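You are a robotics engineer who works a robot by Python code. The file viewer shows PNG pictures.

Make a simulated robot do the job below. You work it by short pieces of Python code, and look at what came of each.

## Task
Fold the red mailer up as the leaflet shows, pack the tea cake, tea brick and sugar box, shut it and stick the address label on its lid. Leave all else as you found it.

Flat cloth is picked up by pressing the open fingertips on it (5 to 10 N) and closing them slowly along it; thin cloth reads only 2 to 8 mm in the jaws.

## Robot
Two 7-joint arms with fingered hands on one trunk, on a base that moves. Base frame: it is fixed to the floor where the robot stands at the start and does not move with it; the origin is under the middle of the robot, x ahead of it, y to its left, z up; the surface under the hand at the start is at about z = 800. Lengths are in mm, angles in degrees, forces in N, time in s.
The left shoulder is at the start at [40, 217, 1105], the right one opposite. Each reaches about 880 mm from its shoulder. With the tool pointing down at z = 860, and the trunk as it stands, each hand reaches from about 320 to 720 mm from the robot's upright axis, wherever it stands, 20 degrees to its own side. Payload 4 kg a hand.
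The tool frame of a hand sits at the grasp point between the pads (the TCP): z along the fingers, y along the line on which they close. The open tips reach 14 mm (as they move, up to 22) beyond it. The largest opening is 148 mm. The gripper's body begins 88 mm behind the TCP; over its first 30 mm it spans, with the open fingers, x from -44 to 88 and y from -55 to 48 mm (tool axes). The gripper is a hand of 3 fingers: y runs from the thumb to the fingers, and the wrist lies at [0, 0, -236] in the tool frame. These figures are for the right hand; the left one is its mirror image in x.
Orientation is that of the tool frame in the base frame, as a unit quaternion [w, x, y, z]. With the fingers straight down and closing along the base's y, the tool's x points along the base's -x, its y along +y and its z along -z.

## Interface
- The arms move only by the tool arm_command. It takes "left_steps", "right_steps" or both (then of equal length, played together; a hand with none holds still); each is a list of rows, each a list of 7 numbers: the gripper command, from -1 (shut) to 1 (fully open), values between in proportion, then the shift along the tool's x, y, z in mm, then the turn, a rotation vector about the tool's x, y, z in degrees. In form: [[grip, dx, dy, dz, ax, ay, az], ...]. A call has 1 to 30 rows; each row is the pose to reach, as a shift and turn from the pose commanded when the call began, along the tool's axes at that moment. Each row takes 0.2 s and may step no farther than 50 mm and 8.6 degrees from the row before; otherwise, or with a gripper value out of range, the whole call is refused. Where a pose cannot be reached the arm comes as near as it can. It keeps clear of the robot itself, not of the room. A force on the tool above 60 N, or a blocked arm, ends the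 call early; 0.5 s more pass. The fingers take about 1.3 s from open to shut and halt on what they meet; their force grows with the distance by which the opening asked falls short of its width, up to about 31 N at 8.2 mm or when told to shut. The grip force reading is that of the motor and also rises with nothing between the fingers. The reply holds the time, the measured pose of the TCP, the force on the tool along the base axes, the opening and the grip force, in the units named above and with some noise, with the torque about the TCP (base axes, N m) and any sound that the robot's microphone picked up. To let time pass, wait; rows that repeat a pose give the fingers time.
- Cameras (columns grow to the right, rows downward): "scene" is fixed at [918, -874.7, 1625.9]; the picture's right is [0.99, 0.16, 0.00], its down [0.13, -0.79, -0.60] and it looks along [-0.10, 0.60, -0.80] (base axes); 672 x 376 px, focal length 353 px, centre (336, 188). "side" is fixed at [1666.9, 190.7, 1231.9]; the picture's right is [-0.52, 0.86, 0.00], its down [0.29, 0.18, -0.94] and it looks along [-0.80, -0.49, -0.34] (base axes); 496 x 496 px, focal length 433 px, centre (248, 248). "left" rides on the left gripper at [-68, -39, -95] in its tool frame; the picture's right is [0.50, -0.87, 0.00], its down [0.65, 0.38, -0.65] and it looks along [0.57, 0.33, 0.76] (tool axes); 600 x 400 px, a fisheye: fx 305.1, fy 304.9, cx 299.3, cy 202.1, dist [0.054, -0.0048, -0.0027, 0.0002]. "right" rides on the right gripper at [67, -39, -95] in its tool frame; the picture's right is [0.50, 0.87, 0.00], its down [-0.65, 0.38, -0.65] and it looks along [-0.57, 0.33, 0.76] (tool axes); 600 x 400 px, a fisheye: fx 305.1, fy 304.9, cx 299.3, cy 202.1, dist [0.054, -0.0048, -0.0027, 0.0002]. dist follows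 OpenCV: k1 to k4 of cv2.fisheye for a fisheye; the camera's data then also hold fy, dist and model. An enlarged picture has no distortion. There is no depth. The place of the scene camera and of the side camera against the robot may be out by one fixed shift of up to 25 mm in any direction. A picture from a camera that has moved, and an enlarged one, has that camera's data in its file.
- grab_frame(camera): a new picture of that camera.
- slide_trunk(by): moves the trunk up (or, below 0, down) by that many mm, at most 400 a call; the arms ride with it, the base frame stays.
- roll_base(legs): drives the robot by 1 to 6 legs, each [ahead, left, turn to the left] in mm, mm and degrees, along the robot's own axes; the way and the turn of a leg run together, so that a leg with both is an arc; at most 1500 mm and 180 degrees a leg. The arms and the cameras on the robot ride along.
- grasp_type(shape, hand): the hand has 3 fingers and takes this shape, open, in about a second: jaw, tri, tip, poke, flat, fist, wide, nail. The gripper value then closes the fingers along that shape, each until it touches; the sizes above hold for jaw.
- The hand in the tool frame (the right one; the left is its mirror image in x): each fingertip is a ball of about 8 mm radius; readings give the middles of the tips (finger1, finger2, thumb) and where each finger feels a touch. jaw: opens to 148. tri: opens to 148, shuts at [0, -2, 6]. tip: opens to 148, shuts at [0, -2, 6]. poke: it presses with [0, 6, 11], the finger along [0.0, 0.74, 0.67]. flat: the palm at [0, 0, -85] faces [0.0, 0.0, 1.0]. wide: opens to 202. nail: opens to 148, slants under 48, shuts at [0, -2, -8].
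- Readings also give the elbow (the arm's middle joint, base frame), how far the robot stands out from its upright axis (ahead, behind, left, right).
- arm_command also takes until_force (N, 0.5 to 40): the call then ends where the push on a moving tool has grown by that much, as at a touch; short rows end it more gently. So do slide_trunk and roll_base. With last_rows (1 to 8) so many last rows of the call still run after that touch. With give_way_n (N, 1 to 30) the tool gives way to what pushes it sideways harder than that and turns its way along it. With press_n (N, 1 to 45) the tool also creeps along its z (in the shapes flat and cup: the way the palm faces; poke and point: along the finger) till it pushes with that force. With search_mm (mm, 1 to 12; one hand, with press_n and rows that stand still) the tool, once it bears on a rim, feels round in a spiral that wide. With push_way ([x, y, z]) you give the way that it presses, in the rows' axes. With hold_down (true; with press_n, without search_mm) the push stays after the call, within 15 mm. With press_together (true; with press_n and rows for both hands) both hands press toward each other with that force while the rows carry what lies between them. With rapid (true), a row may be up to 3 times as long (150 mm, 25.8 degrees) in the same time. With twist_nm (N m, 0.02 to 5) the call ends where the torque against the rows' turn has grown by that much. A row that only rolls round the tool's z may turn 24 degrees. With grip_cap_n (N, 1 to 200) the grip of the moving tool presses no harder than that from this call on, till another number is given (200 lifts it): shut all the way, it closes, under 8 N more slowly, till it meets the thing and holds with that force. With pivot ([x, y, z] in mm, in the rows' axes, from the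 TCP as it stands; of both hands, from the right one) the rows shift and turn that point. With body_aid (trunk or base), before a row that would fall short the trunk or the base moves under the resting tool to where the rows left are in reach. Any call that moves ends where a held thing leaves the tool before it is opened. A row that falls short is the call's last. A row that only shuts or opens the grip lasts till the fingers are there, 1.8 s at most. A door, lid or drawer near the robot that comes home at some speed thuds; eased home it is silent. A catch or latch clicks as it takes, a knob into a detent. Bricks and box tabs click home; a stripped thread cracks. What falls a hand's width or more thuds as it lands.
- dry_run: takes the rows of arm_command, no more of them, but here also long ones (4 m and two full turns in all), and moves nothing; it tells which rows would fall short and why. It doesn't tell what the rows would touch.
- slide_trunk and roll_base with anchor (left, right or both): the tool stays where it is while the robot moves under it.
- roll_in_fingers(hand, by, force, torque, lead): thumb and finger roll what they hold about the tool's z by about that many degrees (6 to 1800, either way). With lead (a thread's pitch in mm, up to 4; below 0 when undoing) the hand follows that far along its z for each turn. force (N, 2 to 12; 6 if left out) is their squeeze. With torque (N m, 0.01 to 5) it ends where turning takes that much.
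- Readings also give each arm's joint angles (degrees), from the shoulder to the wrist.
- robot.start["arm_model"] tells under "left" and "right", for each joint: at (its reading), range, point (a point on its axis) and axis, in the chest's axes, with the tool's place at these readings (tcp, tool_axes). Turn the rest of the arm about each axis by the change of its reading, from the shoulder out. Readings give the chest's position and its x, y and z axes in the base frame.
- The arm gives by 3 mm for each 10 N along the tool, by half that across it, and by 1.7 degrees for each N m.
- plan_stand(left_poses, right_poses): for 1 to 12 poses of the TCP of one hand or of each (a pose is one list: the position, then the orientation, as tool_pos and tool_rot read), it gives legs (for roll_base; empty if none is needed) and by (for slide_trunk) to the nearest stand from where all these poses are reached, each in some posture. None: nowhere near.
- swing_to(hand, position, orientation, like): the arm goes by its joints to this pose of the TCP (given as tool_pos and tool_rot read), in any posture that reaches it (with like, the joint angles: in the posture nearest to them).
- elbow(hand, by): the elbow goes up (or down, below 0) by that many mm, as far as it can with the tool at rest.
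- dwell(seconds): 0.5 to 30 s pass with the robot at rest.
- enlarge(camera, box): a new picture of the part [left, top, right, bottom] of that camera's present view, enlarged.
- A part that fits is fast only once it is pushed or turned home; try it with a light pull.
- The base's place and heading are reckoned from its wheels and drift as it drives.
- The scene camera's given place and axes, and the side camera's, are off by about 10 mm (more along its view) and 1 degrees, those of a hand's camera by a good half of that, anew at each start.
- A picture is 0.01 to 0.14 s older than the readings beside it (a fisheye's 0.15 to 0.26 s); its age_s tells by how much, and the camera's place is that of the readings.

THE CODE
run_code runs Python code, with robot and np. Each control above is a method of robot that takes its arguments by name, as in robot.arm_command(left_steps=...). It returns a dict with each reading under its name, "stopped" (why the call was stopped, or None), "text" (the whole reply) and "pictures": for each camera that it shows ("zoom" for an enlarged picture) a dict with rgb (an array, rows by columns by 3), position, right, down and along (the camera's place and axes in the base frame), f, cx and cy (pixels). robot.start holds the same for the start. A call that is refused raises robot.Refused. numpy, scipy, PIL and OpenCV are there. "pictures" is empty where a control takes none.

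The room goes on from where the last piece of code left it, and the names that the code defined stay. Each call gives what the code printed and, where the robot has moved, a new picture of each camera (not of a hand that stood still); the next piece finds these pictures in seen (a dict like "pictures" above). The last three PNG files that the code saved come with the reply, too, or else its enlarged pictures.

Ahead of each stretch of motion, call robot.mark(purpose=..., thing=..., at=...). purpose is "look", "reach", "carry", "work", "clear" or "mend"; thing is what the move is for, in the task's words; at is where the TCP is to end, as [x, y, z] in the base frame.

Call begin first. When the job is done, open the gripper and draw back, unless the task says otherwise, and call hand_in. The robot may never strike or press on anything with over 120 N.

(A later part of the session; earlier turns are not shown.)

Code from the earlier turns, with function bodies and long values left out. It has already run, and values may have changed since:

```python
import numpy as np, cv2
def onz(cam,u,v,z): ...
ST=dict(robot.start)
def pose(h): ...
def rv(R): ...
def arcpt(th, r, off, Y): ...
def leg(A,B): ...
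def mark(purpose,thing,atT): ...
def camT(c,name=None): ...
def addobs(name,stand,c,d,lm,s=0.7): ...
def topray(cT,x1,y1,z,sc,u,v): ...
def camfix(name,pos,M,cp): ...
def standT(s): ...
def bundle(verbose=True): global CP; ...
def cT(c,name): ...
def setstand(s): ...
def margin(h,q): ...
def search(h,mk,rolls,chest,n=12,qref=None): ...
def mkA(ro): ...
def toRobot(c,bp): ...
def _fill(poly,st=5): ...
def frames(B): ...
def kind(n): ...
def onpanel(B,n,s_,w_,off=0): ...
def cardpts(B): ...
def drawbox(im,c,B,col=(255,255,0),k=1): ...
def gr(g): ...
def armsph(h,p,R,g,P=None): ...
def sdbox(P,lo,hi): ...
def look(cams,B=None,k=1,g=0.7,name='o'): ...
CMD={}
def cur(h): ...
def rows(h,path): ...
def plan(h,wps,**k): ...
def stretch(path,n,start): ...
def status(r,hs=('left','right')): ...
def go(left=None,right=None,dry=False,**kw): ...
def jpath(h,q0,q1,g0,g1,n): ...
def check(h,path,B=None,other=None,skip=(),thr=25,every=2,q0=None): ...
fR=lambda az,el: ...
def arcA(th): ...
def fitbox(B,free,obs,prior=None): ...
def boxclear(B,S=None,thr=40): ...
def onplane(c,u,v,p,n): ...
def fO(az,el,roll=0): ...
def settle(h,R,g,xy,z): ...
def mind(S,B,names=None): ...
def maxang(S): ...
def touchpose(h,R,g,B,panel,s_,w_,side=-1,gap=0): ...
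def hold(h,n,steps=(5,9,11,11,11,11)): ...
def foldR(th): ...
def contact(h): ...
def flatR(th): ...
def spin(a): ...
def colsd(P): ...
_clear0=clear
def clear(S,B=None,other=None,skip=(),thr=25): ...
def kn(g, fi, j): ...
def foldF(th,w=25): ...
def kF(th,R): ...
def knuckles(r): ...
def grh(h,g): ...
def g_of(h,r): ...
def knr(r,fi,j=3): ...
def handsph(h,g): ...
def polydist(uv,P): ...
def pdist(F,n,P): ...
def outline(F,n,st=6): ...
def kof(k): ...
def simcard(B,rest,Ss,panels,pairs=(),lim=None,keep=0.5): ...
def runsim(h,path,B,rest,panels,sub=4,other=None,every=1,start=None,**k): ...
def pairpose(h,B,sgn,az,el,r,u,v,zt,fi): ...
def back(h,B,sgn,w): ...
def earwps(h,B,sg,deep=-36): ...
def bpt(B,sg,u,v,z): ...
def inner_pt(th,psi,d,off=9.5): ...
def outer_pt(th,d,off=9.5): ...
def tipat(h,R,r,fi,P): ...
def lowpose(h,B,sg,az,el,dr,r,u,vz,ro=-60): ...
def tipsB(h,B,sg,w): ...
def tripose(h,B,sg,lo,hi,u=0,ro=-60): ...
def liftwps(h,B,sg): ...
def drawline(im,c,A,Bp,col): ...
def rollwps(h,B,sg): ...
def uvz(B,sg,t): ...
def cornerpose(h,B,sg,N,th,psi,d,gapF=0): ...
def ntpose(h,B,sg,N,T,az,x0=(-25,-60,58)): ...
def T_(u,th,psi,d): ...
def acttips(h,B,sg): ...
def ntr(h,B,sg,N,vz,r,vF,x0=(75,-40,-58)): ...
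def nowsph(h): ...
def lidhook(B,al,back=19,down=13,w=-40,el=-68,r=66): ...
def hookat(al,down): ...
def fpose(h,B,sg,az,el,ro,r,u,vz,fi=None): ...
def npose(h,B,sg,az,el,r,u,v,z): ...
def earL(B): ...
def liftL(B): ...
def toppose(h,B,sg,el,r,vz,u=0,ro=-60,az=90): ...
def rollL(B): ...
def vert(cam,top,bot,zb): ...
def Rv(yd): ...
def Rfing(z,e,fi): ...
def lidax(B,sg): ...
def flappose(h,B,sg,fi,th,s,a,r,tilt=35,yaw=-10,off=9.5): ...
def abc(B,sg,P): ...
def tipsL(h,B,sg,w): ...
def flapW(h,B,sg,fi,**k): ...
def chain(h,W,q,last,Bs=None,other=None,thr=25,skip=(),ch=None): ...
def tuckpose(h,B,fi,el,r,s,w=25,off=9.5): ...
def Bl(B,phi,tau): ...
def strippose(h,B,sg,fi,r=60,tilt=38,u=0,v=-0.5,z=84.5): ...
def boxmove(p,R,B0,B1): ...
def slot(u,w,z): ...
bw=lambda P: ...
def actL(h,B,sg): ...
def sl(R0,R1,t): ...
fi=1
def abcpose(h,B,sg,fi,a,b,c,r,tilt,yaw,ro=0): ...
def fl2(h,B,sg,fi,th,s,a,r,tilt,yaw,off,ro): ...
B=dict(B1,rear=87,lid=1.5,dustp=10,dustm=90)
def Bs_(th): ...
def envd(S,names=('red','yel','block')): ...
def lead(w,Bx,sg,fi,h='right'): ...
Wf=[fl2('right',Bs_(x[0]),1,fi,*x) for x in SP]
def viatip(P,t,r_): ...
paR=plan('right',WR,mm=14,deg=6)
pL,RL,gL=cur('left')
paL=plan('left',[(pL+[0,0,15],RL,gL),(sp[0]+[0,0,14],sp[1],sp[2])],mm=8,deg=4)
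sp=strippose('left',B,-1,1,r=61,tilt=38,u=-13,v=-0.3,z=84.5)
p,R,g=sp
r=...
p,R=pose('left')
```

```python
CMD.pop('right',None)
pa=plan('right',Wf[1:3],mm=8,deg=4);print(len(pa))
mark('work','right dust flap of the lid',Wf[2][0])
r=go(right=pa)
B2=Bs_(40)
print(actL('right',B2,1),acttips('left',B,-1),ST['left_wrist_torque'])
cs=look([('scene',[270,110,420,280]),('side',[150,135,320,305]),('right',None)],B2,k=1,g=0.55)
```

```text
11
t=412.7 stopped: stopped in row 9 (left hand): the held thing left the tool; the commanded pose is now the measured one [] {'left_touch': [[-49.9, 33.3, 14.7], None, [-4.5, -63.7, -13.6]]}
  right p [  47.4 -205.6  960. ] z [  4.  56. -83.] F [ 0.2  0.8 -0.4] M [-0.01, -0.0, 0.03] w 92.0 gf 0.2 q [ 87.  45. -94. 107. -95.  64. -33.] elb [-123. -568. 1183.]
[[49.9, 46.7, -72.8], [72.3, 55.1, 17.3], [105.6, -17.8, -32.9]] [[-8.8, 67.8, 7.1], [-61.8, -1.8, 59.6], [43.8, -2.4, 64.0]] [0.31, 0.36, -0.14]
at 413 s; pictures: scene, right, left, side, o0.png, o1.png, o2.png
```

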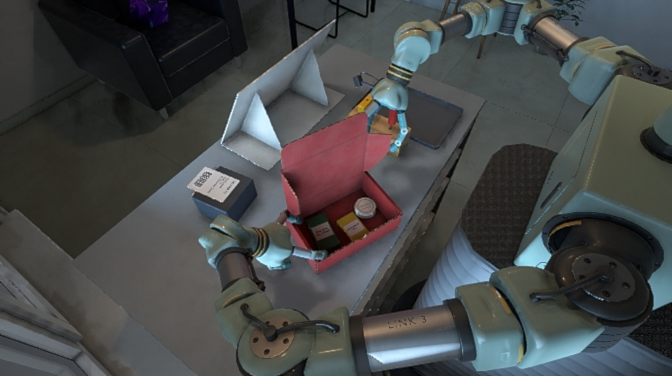

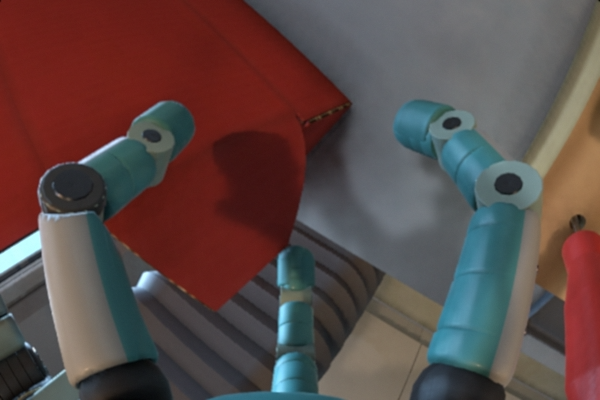

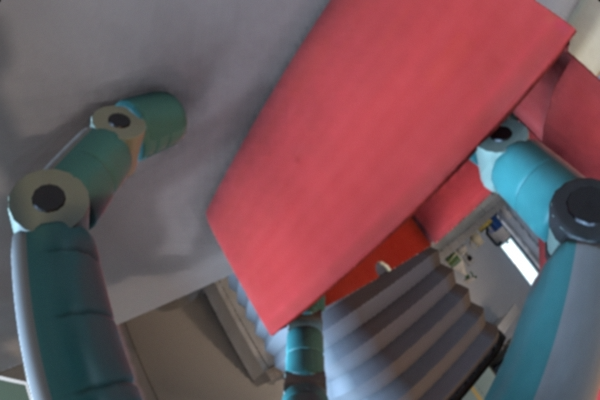

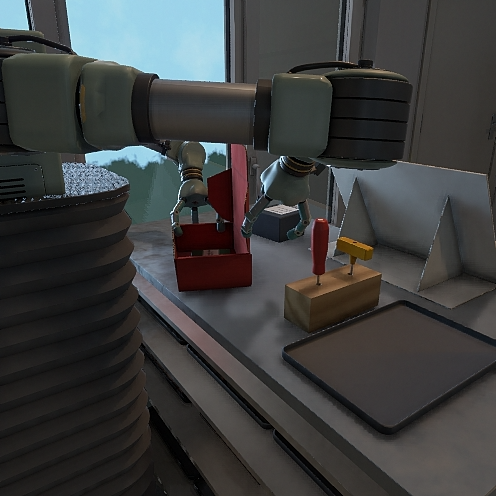

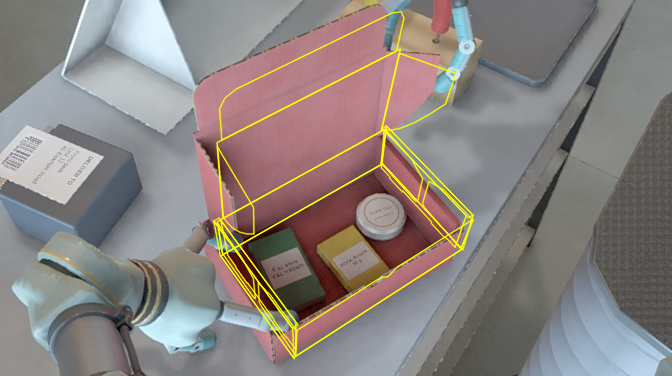

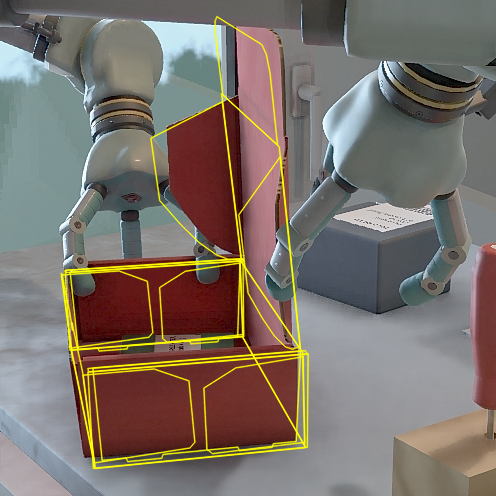

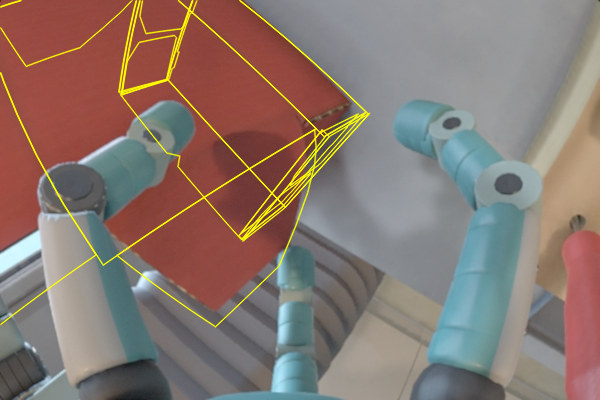

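```python
status(r);print([l for l in r['text'].split('\n') if 'press' in l],ST['left_fingertips'])
cs=look([('scene',[260,105,420,285]),('side',[150,135,320,305]),('left',None)],None,k=2,g=0.55)
```

```text
t=412.7 stopped: stopped in row 9 (left hand): the held thing left the tool; the commanded pose is now the measured one [] {'left_touch': [[-49.9, 33.3, 14.7], None, [-4.5, -63.7, -13.6]]}
  left p [ 53.5 104.4 849. ] z [-21. -58. -79.] F [ 0.  -2.2 12.3] M [-0.11, -0.46, -0.14] w 104.6 gf 0.1 q [  80.   46. -104.   76.  -72.   78.  -60.] elb [-133.  348. 1144.]
  right p [  47.4 -205.6  960. ] z [  4.  56. -83.] F [ 0.2  0.8 -0.4] M [-0.01, -0.0, 0.03] w 92.0 gf 0.2 q [ 87.  45. -94. 107. -95.  64. -33.] elb [-123. -568. 1183.]
['left_still pressing with: 28'] [[-50.1, 28.9, 6.2], [51.9, 29.6, 6.7], [0.3, -62.7, 5.1]]
at 413 s; pictures: o0.png, o1.png, o2.png
```

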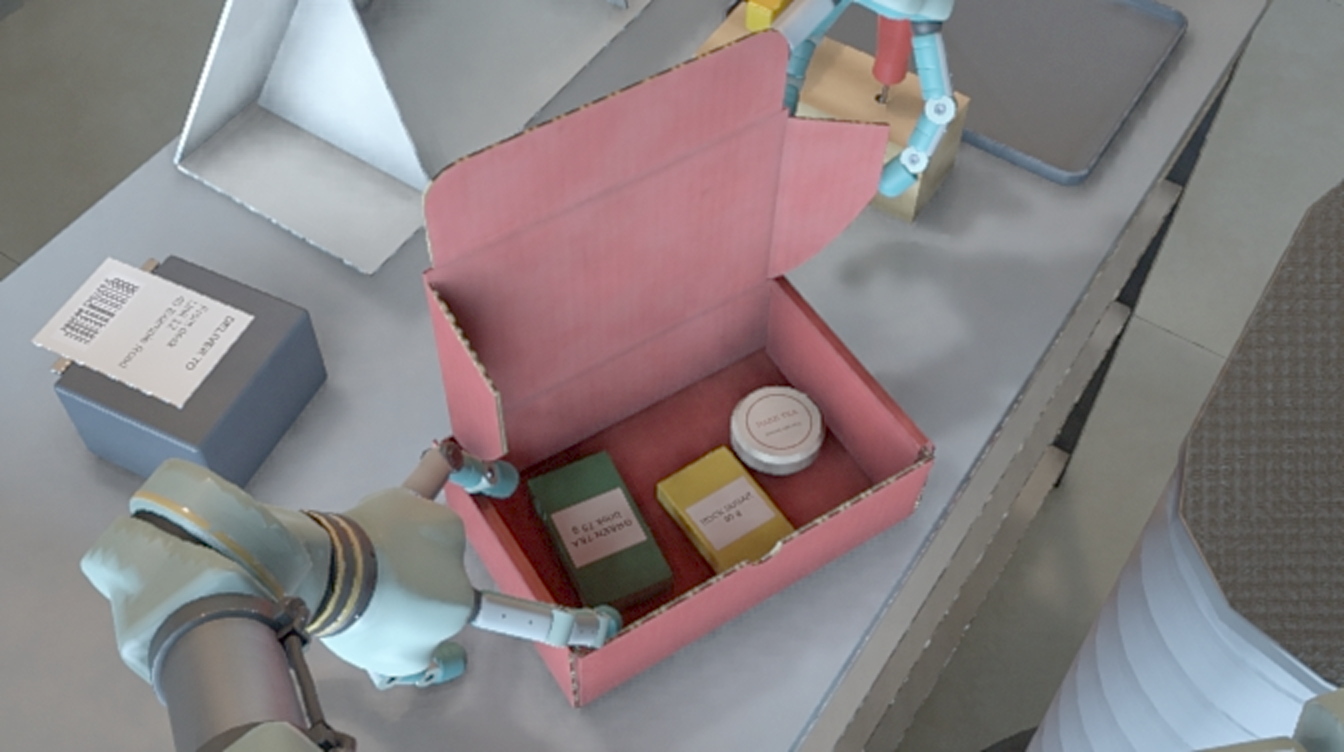

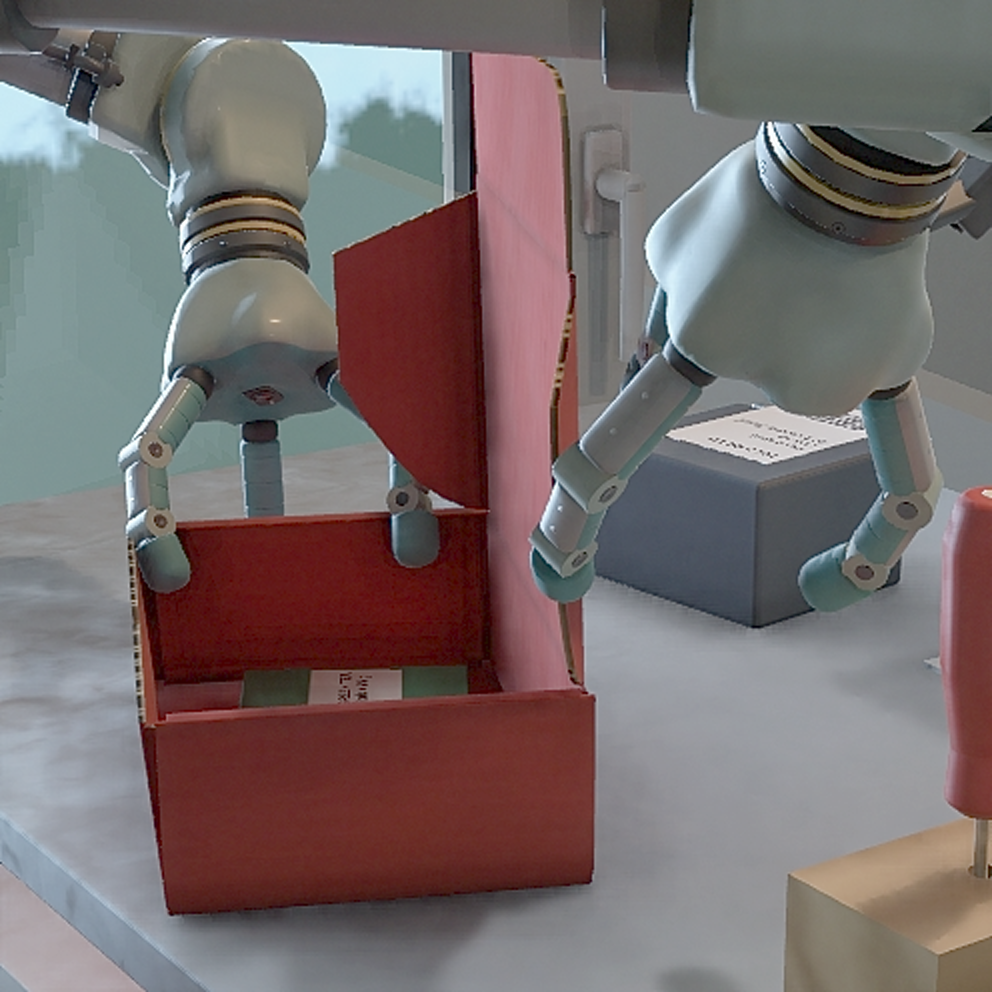

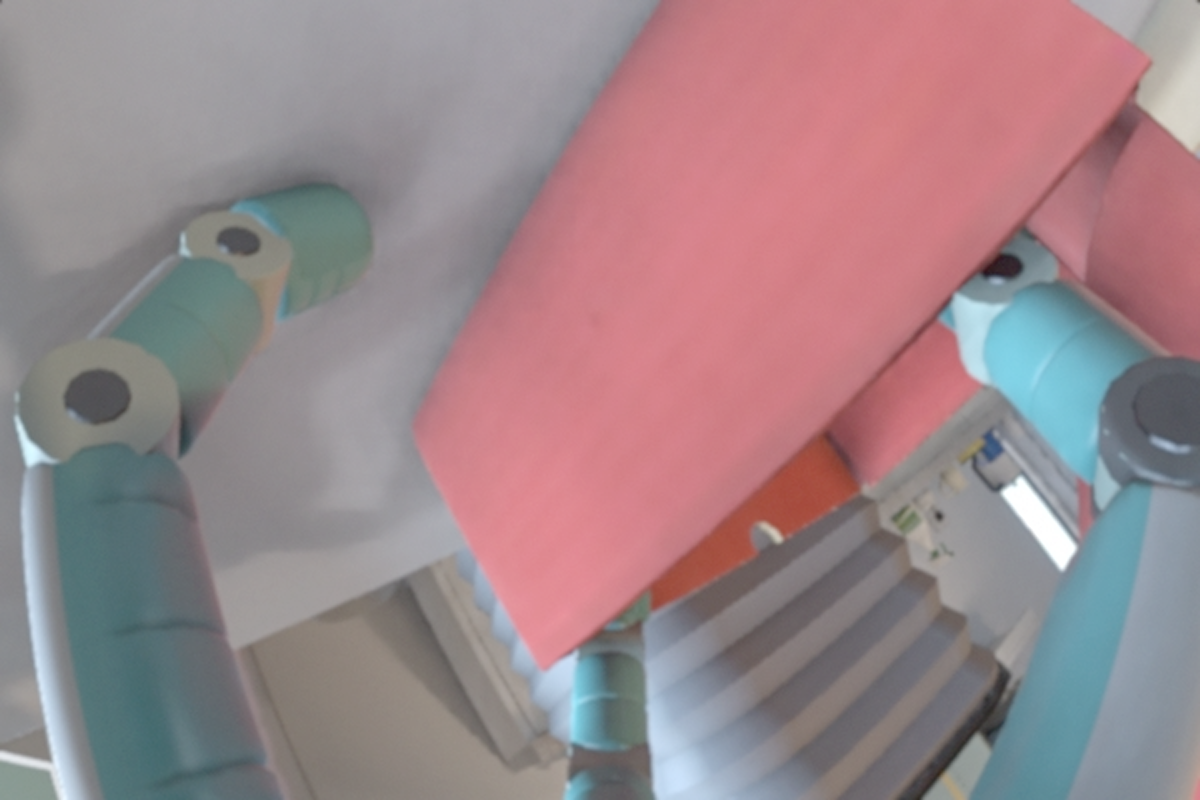

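```python
c_,s_,l_=cs
obs=[(s_,168/2,914/2,'sidep',-1.5,80,-1.5),(s_,592/2,882/2,'sidep',-1.5,-80,-1.5),(s_,158/2,726/2,'sidep',75,80,-1.5),(s_,595/2,695/2,'sidep',75,-80,-1.5),(s_,552/2,407/2,'dustp',65,123),(s_,573/2,272/2,'lid',152,111.3),(s_,333/2,254/2,'dustm',65,123),(s_,340/2,384/2,'dustm',65,68),(s_,475/2,191/2,'dustm',0,145),(s_,487/2,510/2,'lid',0,-111.3),
(c_,934/2,452/2,'front',73.5,119),(c_,425/2,272/2,'lid',152,-111.3),(c_,499/2,393/2,'dustm',65,123),(c_,888/2,125/2,'dustp',65,123),(c_,879/2,191/2,'dustp',65,68),(c_,770/2,277/2,'lid',0,111.3),(c_,577/2,709/2,'sidem',-1.5,80,-1.5),(c_,572/2,655/2,'sidem',75,80,-1.5),
(l_,415/2,428/2,'sidem',-1.5,80,-1.5),(l_,543/2,669/2,'sidem',75,80,-1.5),(l_,1151/2,62/2,'sidem',75,-80,-1.5)]
B=fitbox(dict(B,yaw=155,dustp=10,lid=2,rear=91),['x','y','yaw','front','rear','lid','dustm','dustp'],obs);BOX=B
print(actL('right',B,1),acttips('left',B,-1))
print('brick',[bw(onz(c_,u/2,v/2,817.3)) for u,v in[(529,477),(604,451),(673,578)]],'sugar',[bw(onz(c_,u/2,v/2,818.5)) for u,v in[(657,482),(722,446)]],'cake',bw(onz(c_,776/2,420/2,821.5)))
CMD.pop('left',None);pL,RL,gL=cur('left');yb=B['yaw']-180
ydn=np.degrees(np.arctan2(RL[1,1],RL[0,1]));print('ydir',ydn)
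pb_=slot(5,-48,831.5)
for yd in(-60,-30,0,30,60):
    w=(pb_,Rv(ydn+yd),g_of('left',20));print(yd);chain('left',[(pb_+[0,0,90],w[1],w[2]),w],np.array(ST['left_joint angles'],float),(pL+[0,0,70],RL,gL),dict(B,dustp=150),thr=25)
```

```text
{'x': np.float64(14.3), 'y': np.float64(-21.5), 'yaw': np.float64(155.8), 'front': np.float64(87.1), 'rear': np.float64(91.4), 'lid': np.float64(-0.4), 'dustm': np.float64(94.3), 'dustp': np.float64(16.9)} res [2.  1.7 1.2 0.7 0.8 3.3 0.3 2.1 2.4 2.3 3.1 2.2 1.  1.4 2.1 4.  1.2 0.5 2.3 3.6 2.8]
[[55.9, 56.3, -75.4], [70.4, 68.9, 15.8], [108.0, -6.1, -27.9]] [[-16.8, 51.0, 7.1], [-66.7, -20.8, 59.6], [38.9, -16.7, 64.0]]
brick [array([ 62.8, -73.8,  15.8]), array([ 54.5, -24.1,  15.8]), array([-44.6, -35.3,  15.8])] sugar [array([16.6, -8.2, 17. ]), array([17.3, 41. , 17. ])] cake [13.8 80.2 20. ]
ydir 133.42315025108016
-60
  [ 39.  20. 922.] [ 103.   28. -117.  103. -106.   80.  -59.] elb [ -74.  255. 1259.] e0 lid/cam:-15 tuck/cam:-15 dustm/body:17
  [ 39.  20. 832.] [  93.   26. -119.   99. -112.   73.  -54.] elb [ -64.  244. 1199.] e0 lid/cam:-17 dustm/body:11 base/tipT:15 tuck/wrist:15 table/tip1:18 rear/f2:21
-30
  [ 39.  20. 922.] [ 103.   28. -117.  103. -105.   79.  -28.] elb [ -74.  254. 1261.] e0 lid/cam:-9 tuck/cam:-9 dustm/f2:2
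  [ 39.  20. 832.] [  93.   26. -120.   99. -112.   72.  -24.] elb [ -64.  243. 1201.] e0 lid/cam:-11 innerm/f2:10 stripm/f2:11 dustm/body:11 earRm/f2:14 base/tip2:15 tuck/wrist:15 sidem/f2:16 table/tip1:18
0
  [ 39.  20. 922.] [ 103.   28. -118.  103. -105.   79.    2.] elb [ -74.  253. 1262.] e0 lid/cam:-19 tuck/cam:-19 dustm/cam:-8
  [ 39.  20. 832.] [  93.   26. -120.   99. -111.   72.    6.] elb [ -63.  242. 1202.] e0 lid/cam:-18 dustm/cam:-9 innerm/f2:6 stripm/f2:7 earFm/f2:13 sidem/f2:13 rear/th:14 base/tip1:15 tuck/wrist:15 earRm/f2:15 table/tip1:18
30
  [ 39.  20. 922.] [ 103.   28. -117.  103. -105.   79.   32.] elb [ -74.  253. 1262.] e0 dustm/cam:0 lid/th:9 tuck/cam:18
  [ 39.  20. 832.] [  93.   26. -120.   99. -112.   72.   36.] elb [ -63.  243. 1202.] e0 dustm/cam:-7 rear/th:11 lid/th:11 base/tipT:15 tuck/wrist:15 innerm/f2:17 stripm/f2:17 table/tip1:18 earFm/f2:20 sidem/f2:23
60
  [ 39.  20. 922.] [ 103.   28. -117.  103. -106.   80.   62.] elb [ -74.  254. 1260.] e0 dustm/cam:17 lid/body:19 tuck/body:19
  [ 39.  20. 832.] [  93.   26. -120.   99. -112.   72.   66.] elb [ -64.  243. 1200.] e0 dustm/cam:2 base/tip1:15 tuck/wrist:15 table/tip1:18 lid/body:20 rear/th:21
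at 413 s; pictures: none, as the robot has not moved
```

```python
Rh=Rv(238);g20=g_of('left',20);pb_=slot(6,-48,831.5)
print(np.linalg.norm(rv(RL.T@Rh)))
o_,ex,ey,ez=frames(B)['base'];out=-ey
WL=[(pL+[0,0,22]-out*6+ex*4,RL,gL),(pL+[0,0,52]+ex*12+out*6,sl(RL,Rh,0.08),g_of('left',48)),(slot(-55,-150,930),sl(RL,Rh,0.45),g_of('left',25)),(slot(-55,-95,925),sl(RL,Rh,0.85),g20),(slot(-22,-52,905),Rh,g20),(pb_+[0,0,35]+ex*3,Rh,g20),(pb_+[0,0,12],Rh,g20)]
paL=plan('left',WL,mm=25,deg=8.2)
o=check('left',paL,B,nowsph('right'),every=1,thr=20)
def Bs_(th): return dict(B,rear=np.interp(th,[10,20,60,100,130],[91.4,92,92,90,87]),lid=np.interp(th,[10,20,60,100],[0,3,3,0]),dustp=th)
SP=[(12,54,76,55,52,30,22,25),(20,54,75,55,52,28,9.5,25),(40,54,75,55,50,15,9.5,15),(65,54,76,53,48,4,9.5,4),(92,54,78,48,45,-2,9.5,0),(118,53,81,44,41,-6,9.5,0),(136,52,83,38,38,-6,9.5,0),(152,51,84,30,35,-5,9.5,0)]
Wf=[fl2('right',Bs_(x[0]),1,fi,*x) for x in SP]
CMD.pop('right',None);p,R,g=cur('right');o_,ea,eb,ec=lidax(B,1)
tip0=p+R@knr(grh('right',g),fi);tip1=Wf[0][0]+Wf[0][1]@knr(55,fi)
WR=[viatip(tip0+eb*10-ec*8,0.2,55),viatip(tip0+eb*8-ec*28,0.6,55),Wf[0]]
paR=plan('right',WR,mm=12,deg=6)
o=check('right',paR,B,None,every=1,thr=30)
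```

```text
114.59647845251205
0 [ 49. 101. 863.] [  81.   46. -104.   78.  -73.   78.  -58.] elb [-135.  350. 1150.]  dustm/th:-1 front/tip1:2 innerm/th:4 stripm/th:4 sidem/th:9 earRm/th:10 earFm/f1:11 table/tip2:13
1 [ 46. 106. 886.] [  84.   49. -105.   82.  -74.   77.  -51.] elb [-144.  362. 1165.]  dustm/th:-1 innerm/tipT:13 stripm/tipT:13 sidem/tipT:16 front/tip1:18
2 [ 44. 116. 903.] [  87.   52. -105.   86.  -75.   76.  -42.] elb [-156.  375. 1178.]  dustm/tipT:12
3 [ 42. 123. 912.] [  89.   54. -106.   91.  -77.   73.  -30.] elb [-166.  384. 1188.]  
4 [ 38. 128. 919.] [  92.   56. -107.   95.  -80.   71.  -19.] elb [-175.  392. 1196.]  
5 [ 34. 133. 925.] [  94.   57. -108.   98.  -83.   70.   -7.] elb [-183.  398. 1204.]  
6 [ 30. 136. 928.] [  96.   58. -109.  102.  -87.   69.    5.] elb [-188.  402. 1210.]  
7 [ 26. 138. 930.] [  98.   59. -111.  105.  -91.   68.   17.] elb [-191.  403. 1216.]  
8 [ 22. 137. 930.] [  99.   58. -112.  108.  -95.   68.   30.] elb [-190.  402. 1221.]  
9 [ 17. 132. 930.] [ 100.   57. -113.  111. -100.   69.   42.] elb [-185.  398. 1226.]  
10 [ 12. 124. 929.] [ 101.   56. -114.  114. -104.   70.   55.] elb [-177.  391. 1230.]  
11 [  8. 113. 928.] [ 102.   53. -114.  116. -108.   72.   67.] elb [-165.  381. 1235.]  
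12 [  5. 101. 927.] [ 102.   50. -114.  117. -110.   75.   78.] elb [-150.  367. 1239.]  
13 [  3.  89. 925.] [ 102.   46. -114.  117. -112.   78.   89.] elb [-134.  350. 1241.]  
14 [  6.  68. 920.] [ 101.   41. -113.  115. -113.   80.   98.] elb [-113.  324. 1241.]  
15 [ 12.  43. 911.] [  99.   35. -113.  111. -113.   83.  106.] elb [ -91.  292. 1236.]  dustm/body:14
16 [ 21.  30. 897.] [  97.   32. -113.  107. -114.   83.  108.] elb [ -79.  273. 1227.]  dustm/th:11
17 [ 34.  22. 876.] [  94.   29. -113.  103. -114.   81.  107.] elb [ -72.  261. 1212.]  dustm/th:7
18 [ 39.  20. 853.] [  92.   28. -114.  100. -115.   80.  107.] elb [ -68.  254. 1197.]  dustm/body:8 innerm/th:12 stripm/th:12 tuck/wrist:14 sidem/th:18 lid/body:20
19 [ 40.  20. 844.] [  91.   28. -114.  100. -116.   79.  108.] elb [ -68.  252. 1190.]  stripm/th:7 innerm/th:7 dustm/body:8 sidem/th:13 tuck/wrist:14 earRm/th:17 lid/body:19
0 [  48. -213.  960.] [ 87.  46. -94. 105. -93.  64. -36.] elb [-126. -569. 1181.]  dustp/tip2:6 lid/tipT:23 red/body:28
1 [  54. -220.  959.] [ 86.  46. -93. 103. -91.  66. -39.] elb [-127. -570. 1179.]  dustp/tip2:13 red/body:21
2 [  66. -225.  957.] [ 86.  45. -93.  98. -88.  67. -43.] elb [-123. -566. 1177.]  red/body:16 dustp/tip2:22
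3 [  72. -224.  957.] [ 86.  44. -93.  96. -86.  68. -45.] elb [-119. -561. 1176.]  red/body:16 dustp/tip2:25 yel/f1:28
4 [  76. -213.  959.] [ 85.  42. -92.  94. -85.  69. -45.] elb [-112. -552. 1175.]  dustp/tip2:20 red/body:25
5 [  76. -206.  960.] [ 85.  42. -92.  93. -85.  69. -44.] elb [-109. -548. 1174.]  dustp/tip2:16
at 413 s; pictures: none, as the robot has not moved
```

```python
g12=g_of('left',12);pb_=slot(6,-48,831.5)
WL=[(pL+[0,0,24]-out*7+ex*2,RL,g_of('left',54)),(pL+[0,0,54]+ex*14+out*8,sl(RL,Rh,0.08),g_of('left',44)),(slot(-55,-150,932),sl(RL,Rh,0.45),g_of('left',25)),(slot(-55,-95,927),sl(RL,Rh,0.85),g12),(slot(-22,-50,907),Rh,g12),(pb_+[0,0,40]+ex*3,Rh,g12),(pb_+[0,0,20],Rh,g12)]
paL=plan('left',WL,mm=25,deg=8.2)
mark('mend','red mailer (hold it down)',pb_)
r=go(left=paL,right=paR+[paR[-1]]*(len(paL)-len(paR)))
print(actL('right',B,1),[bw(pose('left')[0]+pose('left')[1]@np.array(t)) for t in ST['left_fingertips']])
cs=look([('scene',[260,105,420,285]),('left',None),('right',None)],B,k=1,g=0.55)
```

```text
t=417.9 stopped: None [] {}
  left p [ 37.7  22.9 845.8] z [  -2.    1. -100.] F [-0.2  1.   0.1] M [-0.03, 0.02, 0.02] w 8.1 gf 0.1 q [  91.   29. -113.  101. -116.   81.  107.] elb [ -69.  256. 1192.]
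  right p [  76.8 -204.4  959.9] z [ -4.  60. -80.] F [ 0.9 -0.1 -0.2] M [0.0, 0.0, -0.01] w 92.0 gf 0.0 q [ 86.  42. -92.  95. -86.  69. -42.] elb [-110. -550. 1176.]
[[50.4, 44.0, -98.1], [75.3, 54.7, -8.9], [107.6, -19.2, -58.2]] [array([ -7.1, -45.4,  38.4]), array([ 12. , -42.7,  37.8]), array([  4. , -61.6,  38.5])]
at 418 s; pictures: scene, right, left, side, o0.png, o1.png, o2.png
```

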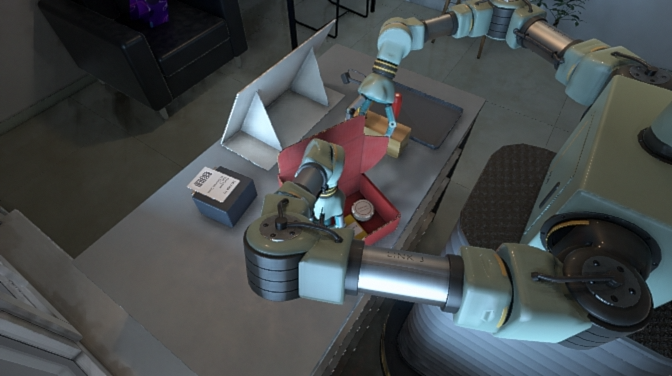

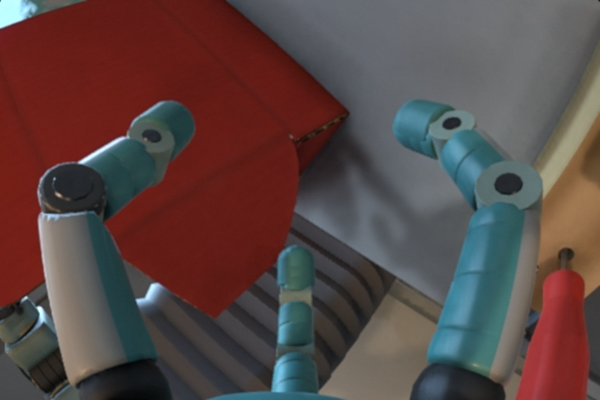

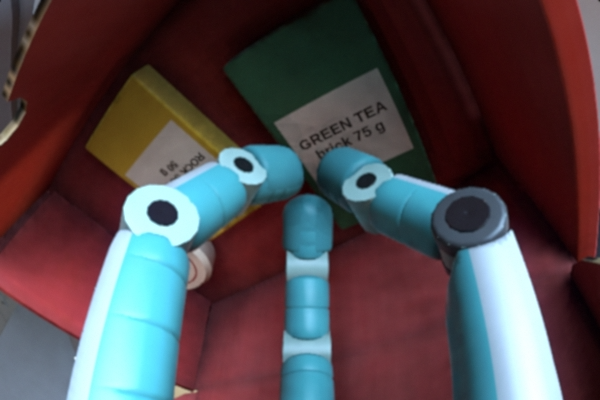

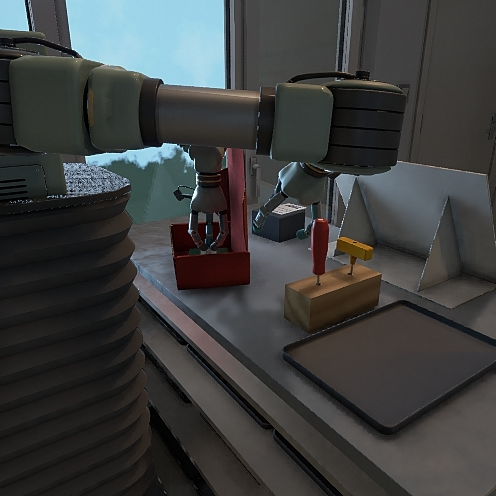

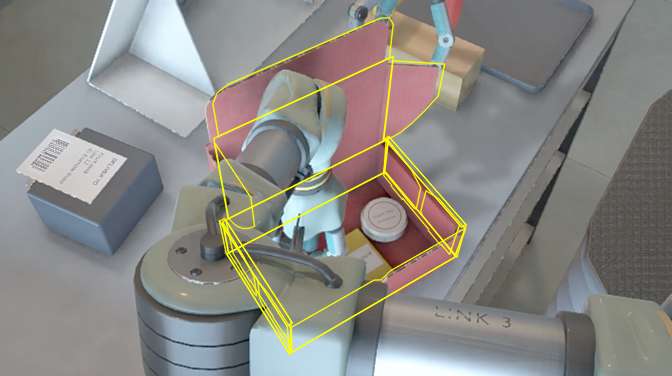

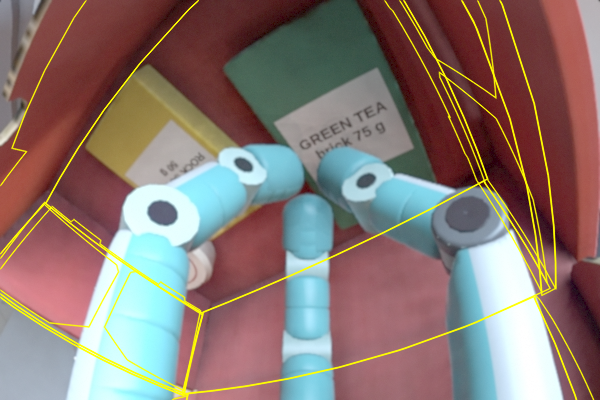

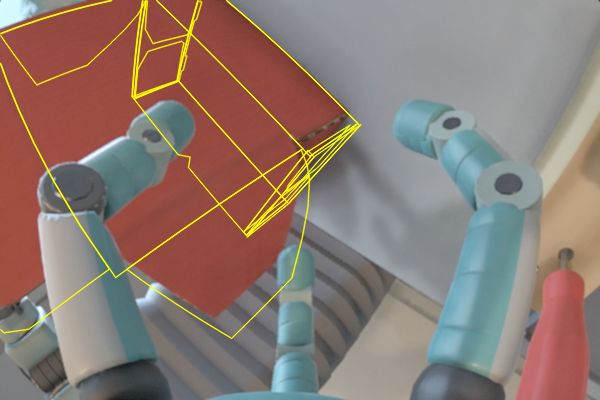

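```python
cs=look([('side',[150,135,320,305]),('right',None),('left',None)],None,k=2,g=0.55)
```

```text
at 418 s; pictures: o0.png, o1.png, o2.png
```

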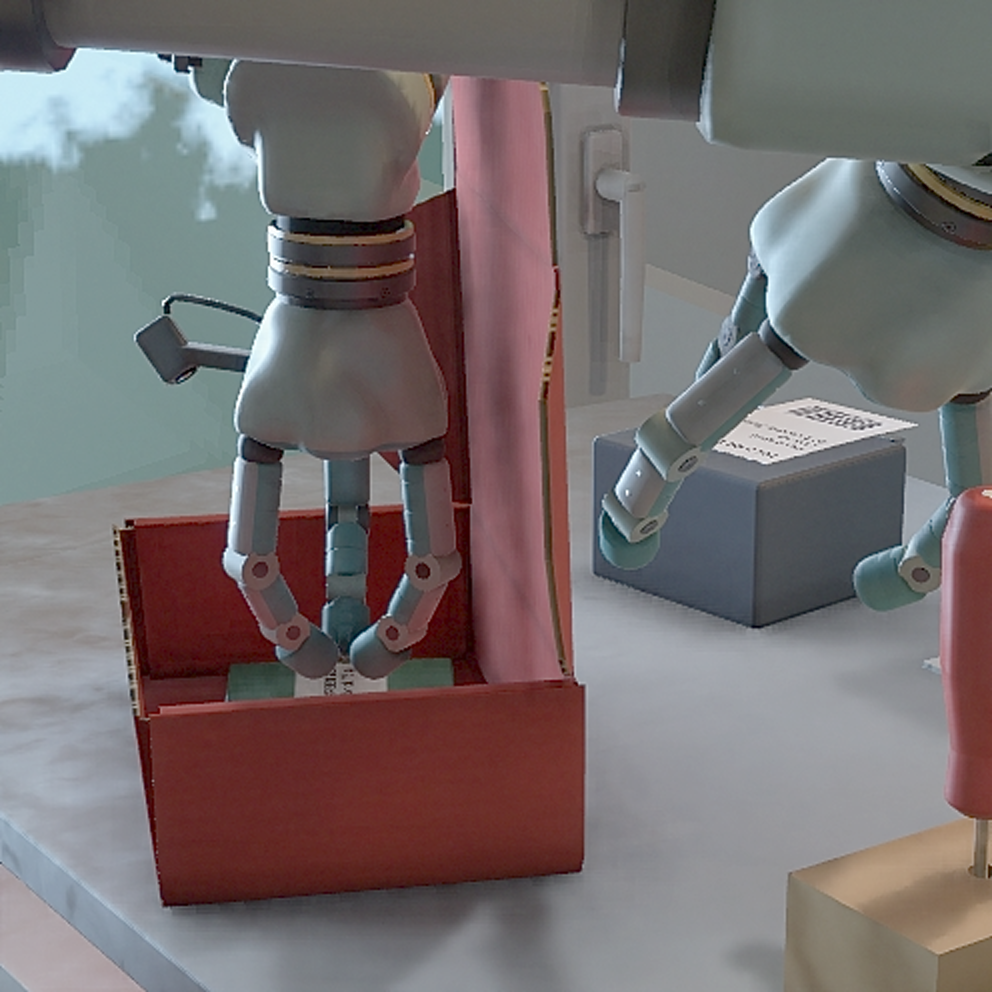

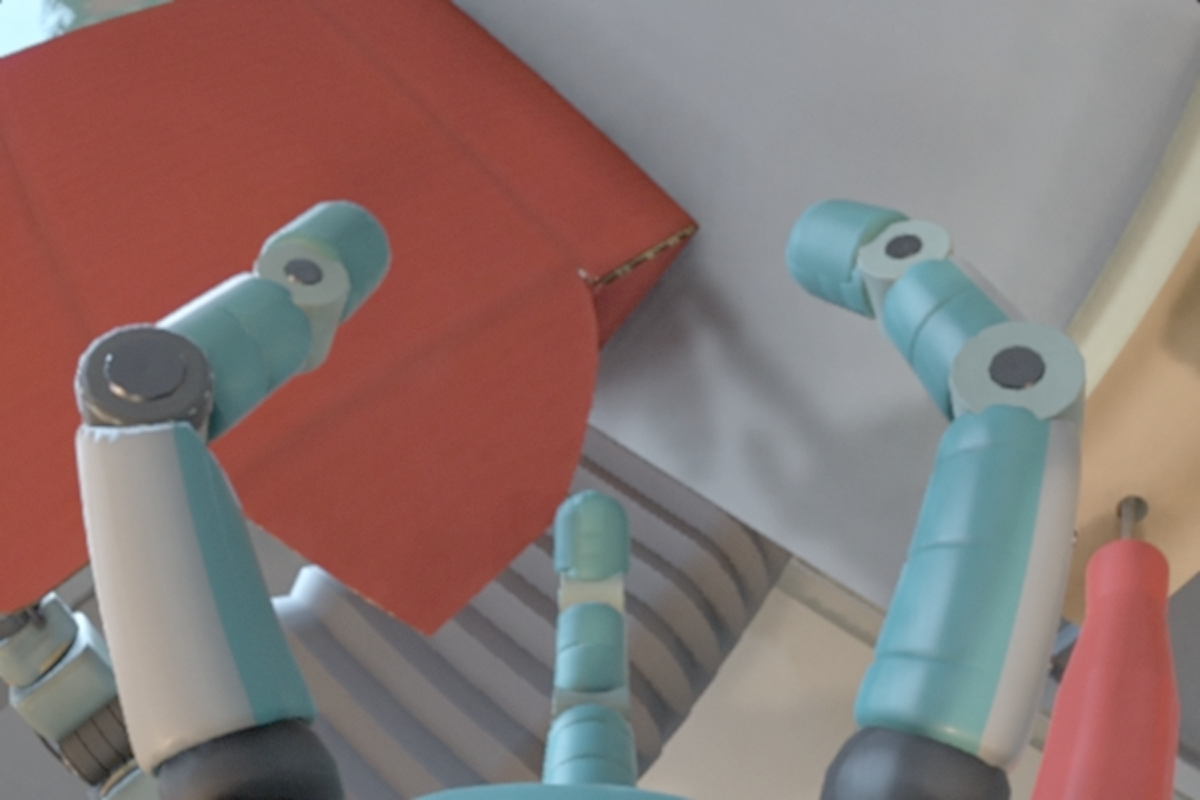

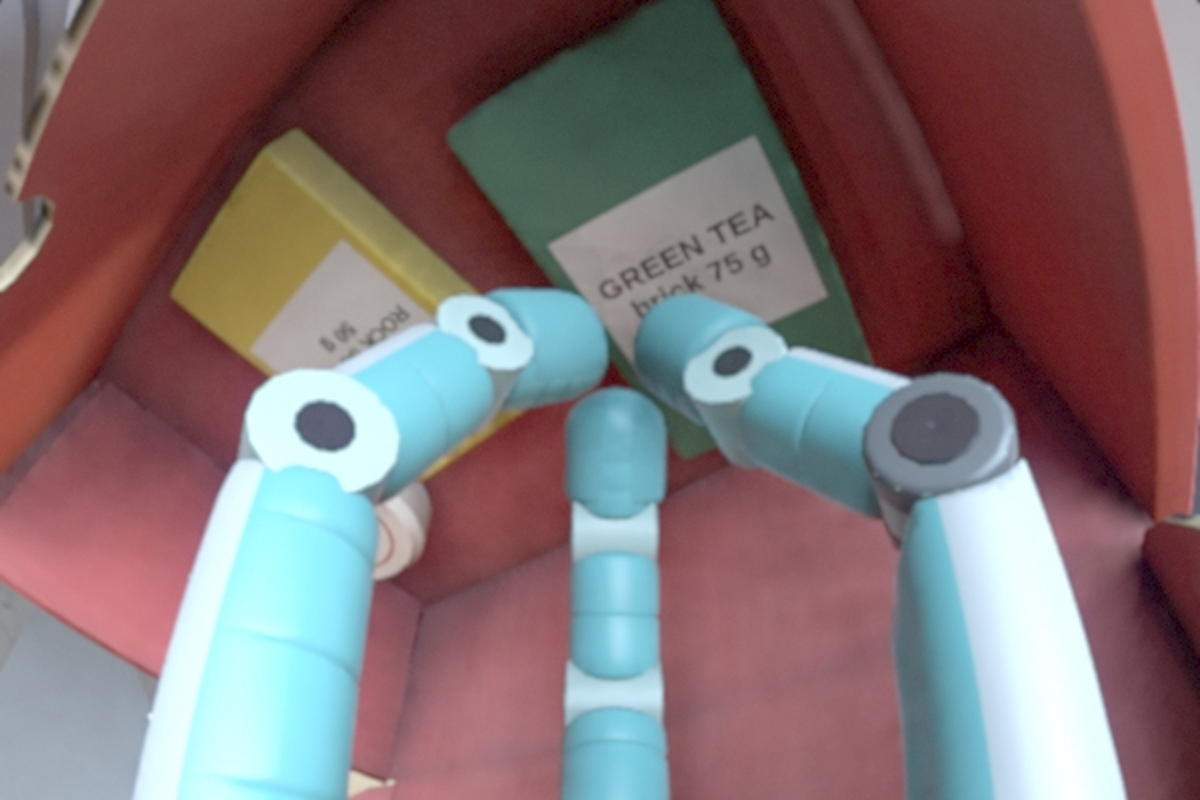

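```python
s_,r_,l_=cs
obs=[(s_,162/2,905/2,'sidep',-1.5,80,-1.5),(s_,582/2,871/2,'sidep',-1.5,-80,-1.5),(s_,151/2,716/2,'sidep',75,80,-1.5),(s_,585/2,686/2,'sidep',75,-80,-1.5),(s_,541/2,399/2,'dustp',65,123),(s_,557/2,267/2,'lid',152,111.3),(s_,470/2,504/2,'lid',0,-111.3),(s_,117/2,528/2,'front',73.5,-119),
(r_,697/2,227/2,'sidep',-1.5,-80,-1.5),(r_,430/2,634/2,'dustp',65,123),(r_,553/2,526/2,'dustp',65,68),(r_,582/2,272/2,'lid',0,111.3),
(l_,100/2,380/2,'base',76.7,113.5,1.5),(l_,423/2,606/2,'base',-76.7,113.5,1.5),(l_,990/2,320/2,'base',-76.7,-113.5,1.5),(l_,47/2,213/2,'front',63,0)]
B=fitbox(B,['x','y','yaw','front','rear','lid','dustp'],obs);BOX=B
bk=np.array([bw(onz(l_,u/2,v/2,817.3)) for u,v in[(447,137),(684,459),(548,245),(754,136),(827,297)]]);print(bk)
print(bw(pose('left')[0]),actL('right',B,1))
```

```text
{'x': np.float64(15.4), 'y': np.float64(-7.3), 'yaw': np.float64(157.0), 'front': np.float64(85.7), 'rear': np.float64(90.4), 'lid': np.float64(1.3), 'dustp': np.float64(16.7)} res [1.2 0.6 1.4 1.7 0.2 2.3 1.  2.1 1.4 1.4 1.3 2.2 0.3 2.6 2.  3.1]
[[-44.3 -38.4  15.8]
 [ 52.4 -26.1  15.8]
 [-14.8 -38.2  15.8]
 [ -8.8 -83.6  15.8]
 [ 30.8 -78.5  15.8]]
[  8.6 -36.5  44.3] [[49.1, 61.1, -98.6], [75.1, 69.9, -9.6], [106.8, -2.9, -60.9]]
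at 418 s; pictures: none, as the robot has not moved
```

```python
CMD.pop('left',None)
pb_=slot(7,-51,831.5)
r=go(left=[(pb_+[0,0,d]+out*dd,Rh,g12) for d,dd in ((10,-6),(5,-1),(1,0),(-2,0),(-4,0),(-4,0),(-4,0))],press_n=25,hold_down=True,push_way=[0.,0.,1.])
print([bw(pose('left')[0]+pose('left')[1]@np.array(t)) for t in ST['left_fingertips']])
Wf=[fl2('right',Bs_(x[0]),1,fi,*x) for x in SP]
CMD.pop('right',None)
paR2=plan('right',Wf,mm=9,deg=4)
bs=runsim('right',paR2,B,dict(dustp=15),['dustp'],every=2,lim=dict(dustp=175))
o=check('right',paR2,None,nowsph('left'),every=2,thr=30)
print(_clear0(nowsph('left'),B,None,(),25))
cs=look([('right',None),('side',[150,135,320,305])],B,k=1,g=0.55)
```

```text
t=419.9 stopped: None [] {'left_touch': [None, None, [-1.0, -3.6, 6.4]]}
  left p [ 43.9  37.4 828.6] z [   1.    0. -100.] F [ 0.3  1.8 21.7] M [0.06, 0.01, 0.02] w 10.9 gf 11.7 q [  89.   30. -114.  100. -118.   78.  107.] elb [ -73.  264. 1183.]
[array([  2.8, -49. ,  24.9]), array([ 13.1, -47.8,  25.3]), array([  9.4, -58.2,  25.2])]
0 [  80. -199.  961.] r55 {'dustp': 15}
2 [  77. -185.  961.] r55 {'dustp': 15}
4 [  59. -179.  961.] r55 {'dustp': 27} dustp/tip2(55,74,-1)
6 [  50. -179.  961.] r55 {'dustp': 39} dustp/tip2(56,73,-1)
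8 [  41. -177.  960.] r54 {'dustp': 50} dustp/tip2(58,73,-1)
10 [  32. -171.  958.] r53 {'dustp': 63} dustp/tip2(59,73,-1)
12 [  31. -156.  959.] r50 {'dustp': 82} dustp/tip2(53,76,-1)
14 [  35. -140.  961.] r46 {'dustp': 104} dustp/tip2(50,80,-1)
16 [  48. -127.  964.] r42 {'dustp': 130} dustp/tip2(43,84,-1)
18 [  60. -114.  965.] r33 {'dustp': 159} dustp/tip2(43,86,-1)
19 [  62. -111.  965.] r30 {'dustp': 165} dustp/tip2(44,86,-1)
0 [  80. -199.  961.] [ 85.  40. -92.  92. -85.  69. -44.] elb [-104. -541. 1173.]  
2 [  77. -185.  961.] [ 85.  39. -92.  94. -87.  68. -41.] elb [-100. -535. 1174.]  
4 [  59. -179.  961.] [ 86.  41. -93. 101. -92.  63. -33.] elb [-107. -544. 1176.]  
6 [  50. -179.  961.] [ 85.  44. -93. 108. -98.  57. -17.] elb [-118. -559. 1172.]  
8 [  41. -177.  960.] [  84.   46.  -93.  115. -107.   53.   -0.] elb [-128. -570. 1167.]  
10 [  32. -171.  958.] [  82.   47.  -92.  120. -119.   52.   17.] elb [-132. -573. 1159.]  
12 [  31. -156.  959.] [  79.   46.  -90.  122. -126.   52.   29.] elb [-129. -568. 1146.]  
14 [  35. -140.  961.] [  77.   44.  -88.  123. -132.   52.   36.] elb [-125. -560. 1134.]  
16 [  48. -127.  964.] [  75.   43.  -86.  120. -133.   49.   39.] elb [-121. -553. 1124.]  
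18 [  60. -114.  965.] [  72.   41.  -85.  118. -132.   44.   39.] elb [-121. -547. 1111.]  
19 [  62. -111.  965.] [  72.   41.  -85.  117. -132.   43.   38.] elb [-121. -546. 1108.]  
dustm/body:6 innerm/th:8 stripm/th:10 base/tip2:12 tuck/wrist:12 earRm/th:13 table/tip2:14 sidem/th:15 lid/body:18 earFm/th:23 rear/f1:25
at 420 s; pictures: scene, left, side, o0.png, o1.png
```

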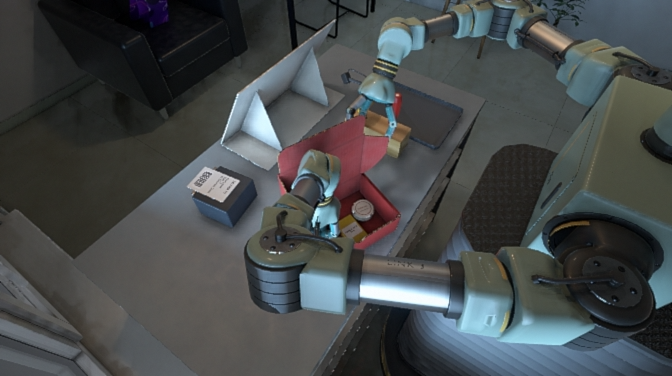

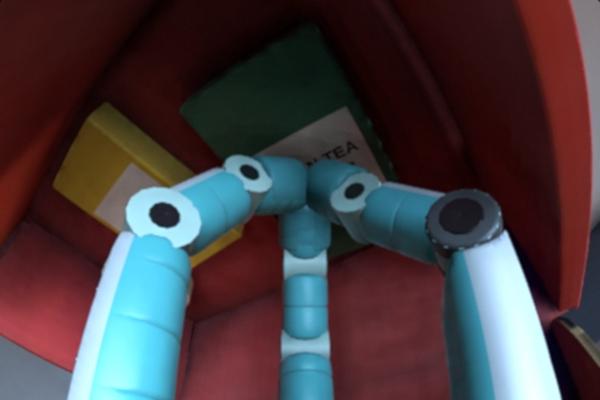

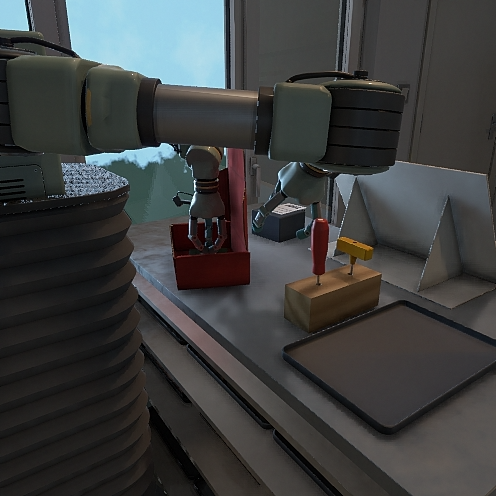

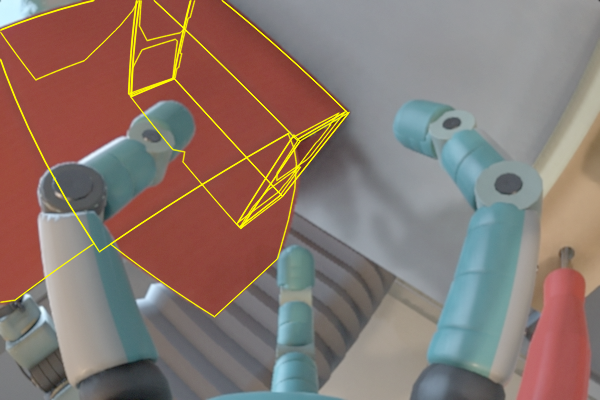

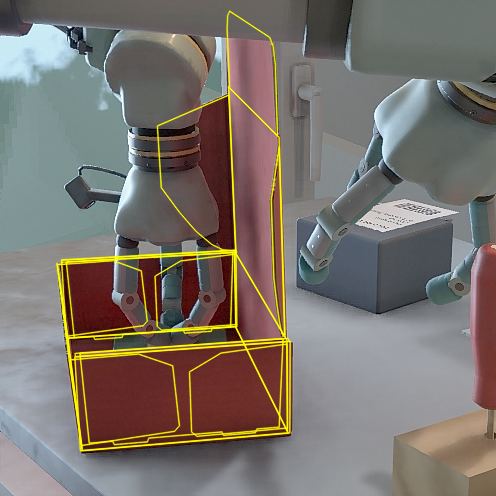

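```python
mark('work','right dust flap of the lid',Wf[3][0])
r=go(right=paR2[:11])
B2=Bs_(65)
print(actL('right',B2,1))
cs=look([('scene',[300,100,420,220]),('side',[150,135,320,305]),('right',None)],B2,k=1,g=0.55)
```

```text
t=422.8 stopped: None [] {'left_touch': [None, None, [-1.3, -4.5, 8.3]], 'right_touch': [None, [-50.2, 24.0, 15.1], None]}
  right p [  30.4 -173.2  956.9] z [ 25.  61. -75.] F [ 0.3 -1.7 -0.9] M [-0.06, -0.03, 0.08] w 90.9 gf 0.2 q [  82.   47.  -92.  121. -120.   53.   18.] elb [-130. -573. 1160.]
[[45.3, 61.7, -39.6], [73.8, 39.2, 44.1], [107.0, -7.0, -29.9]]
at 423 s; pictures: scene, right, side, o0.png, o1.png, o2.png
```

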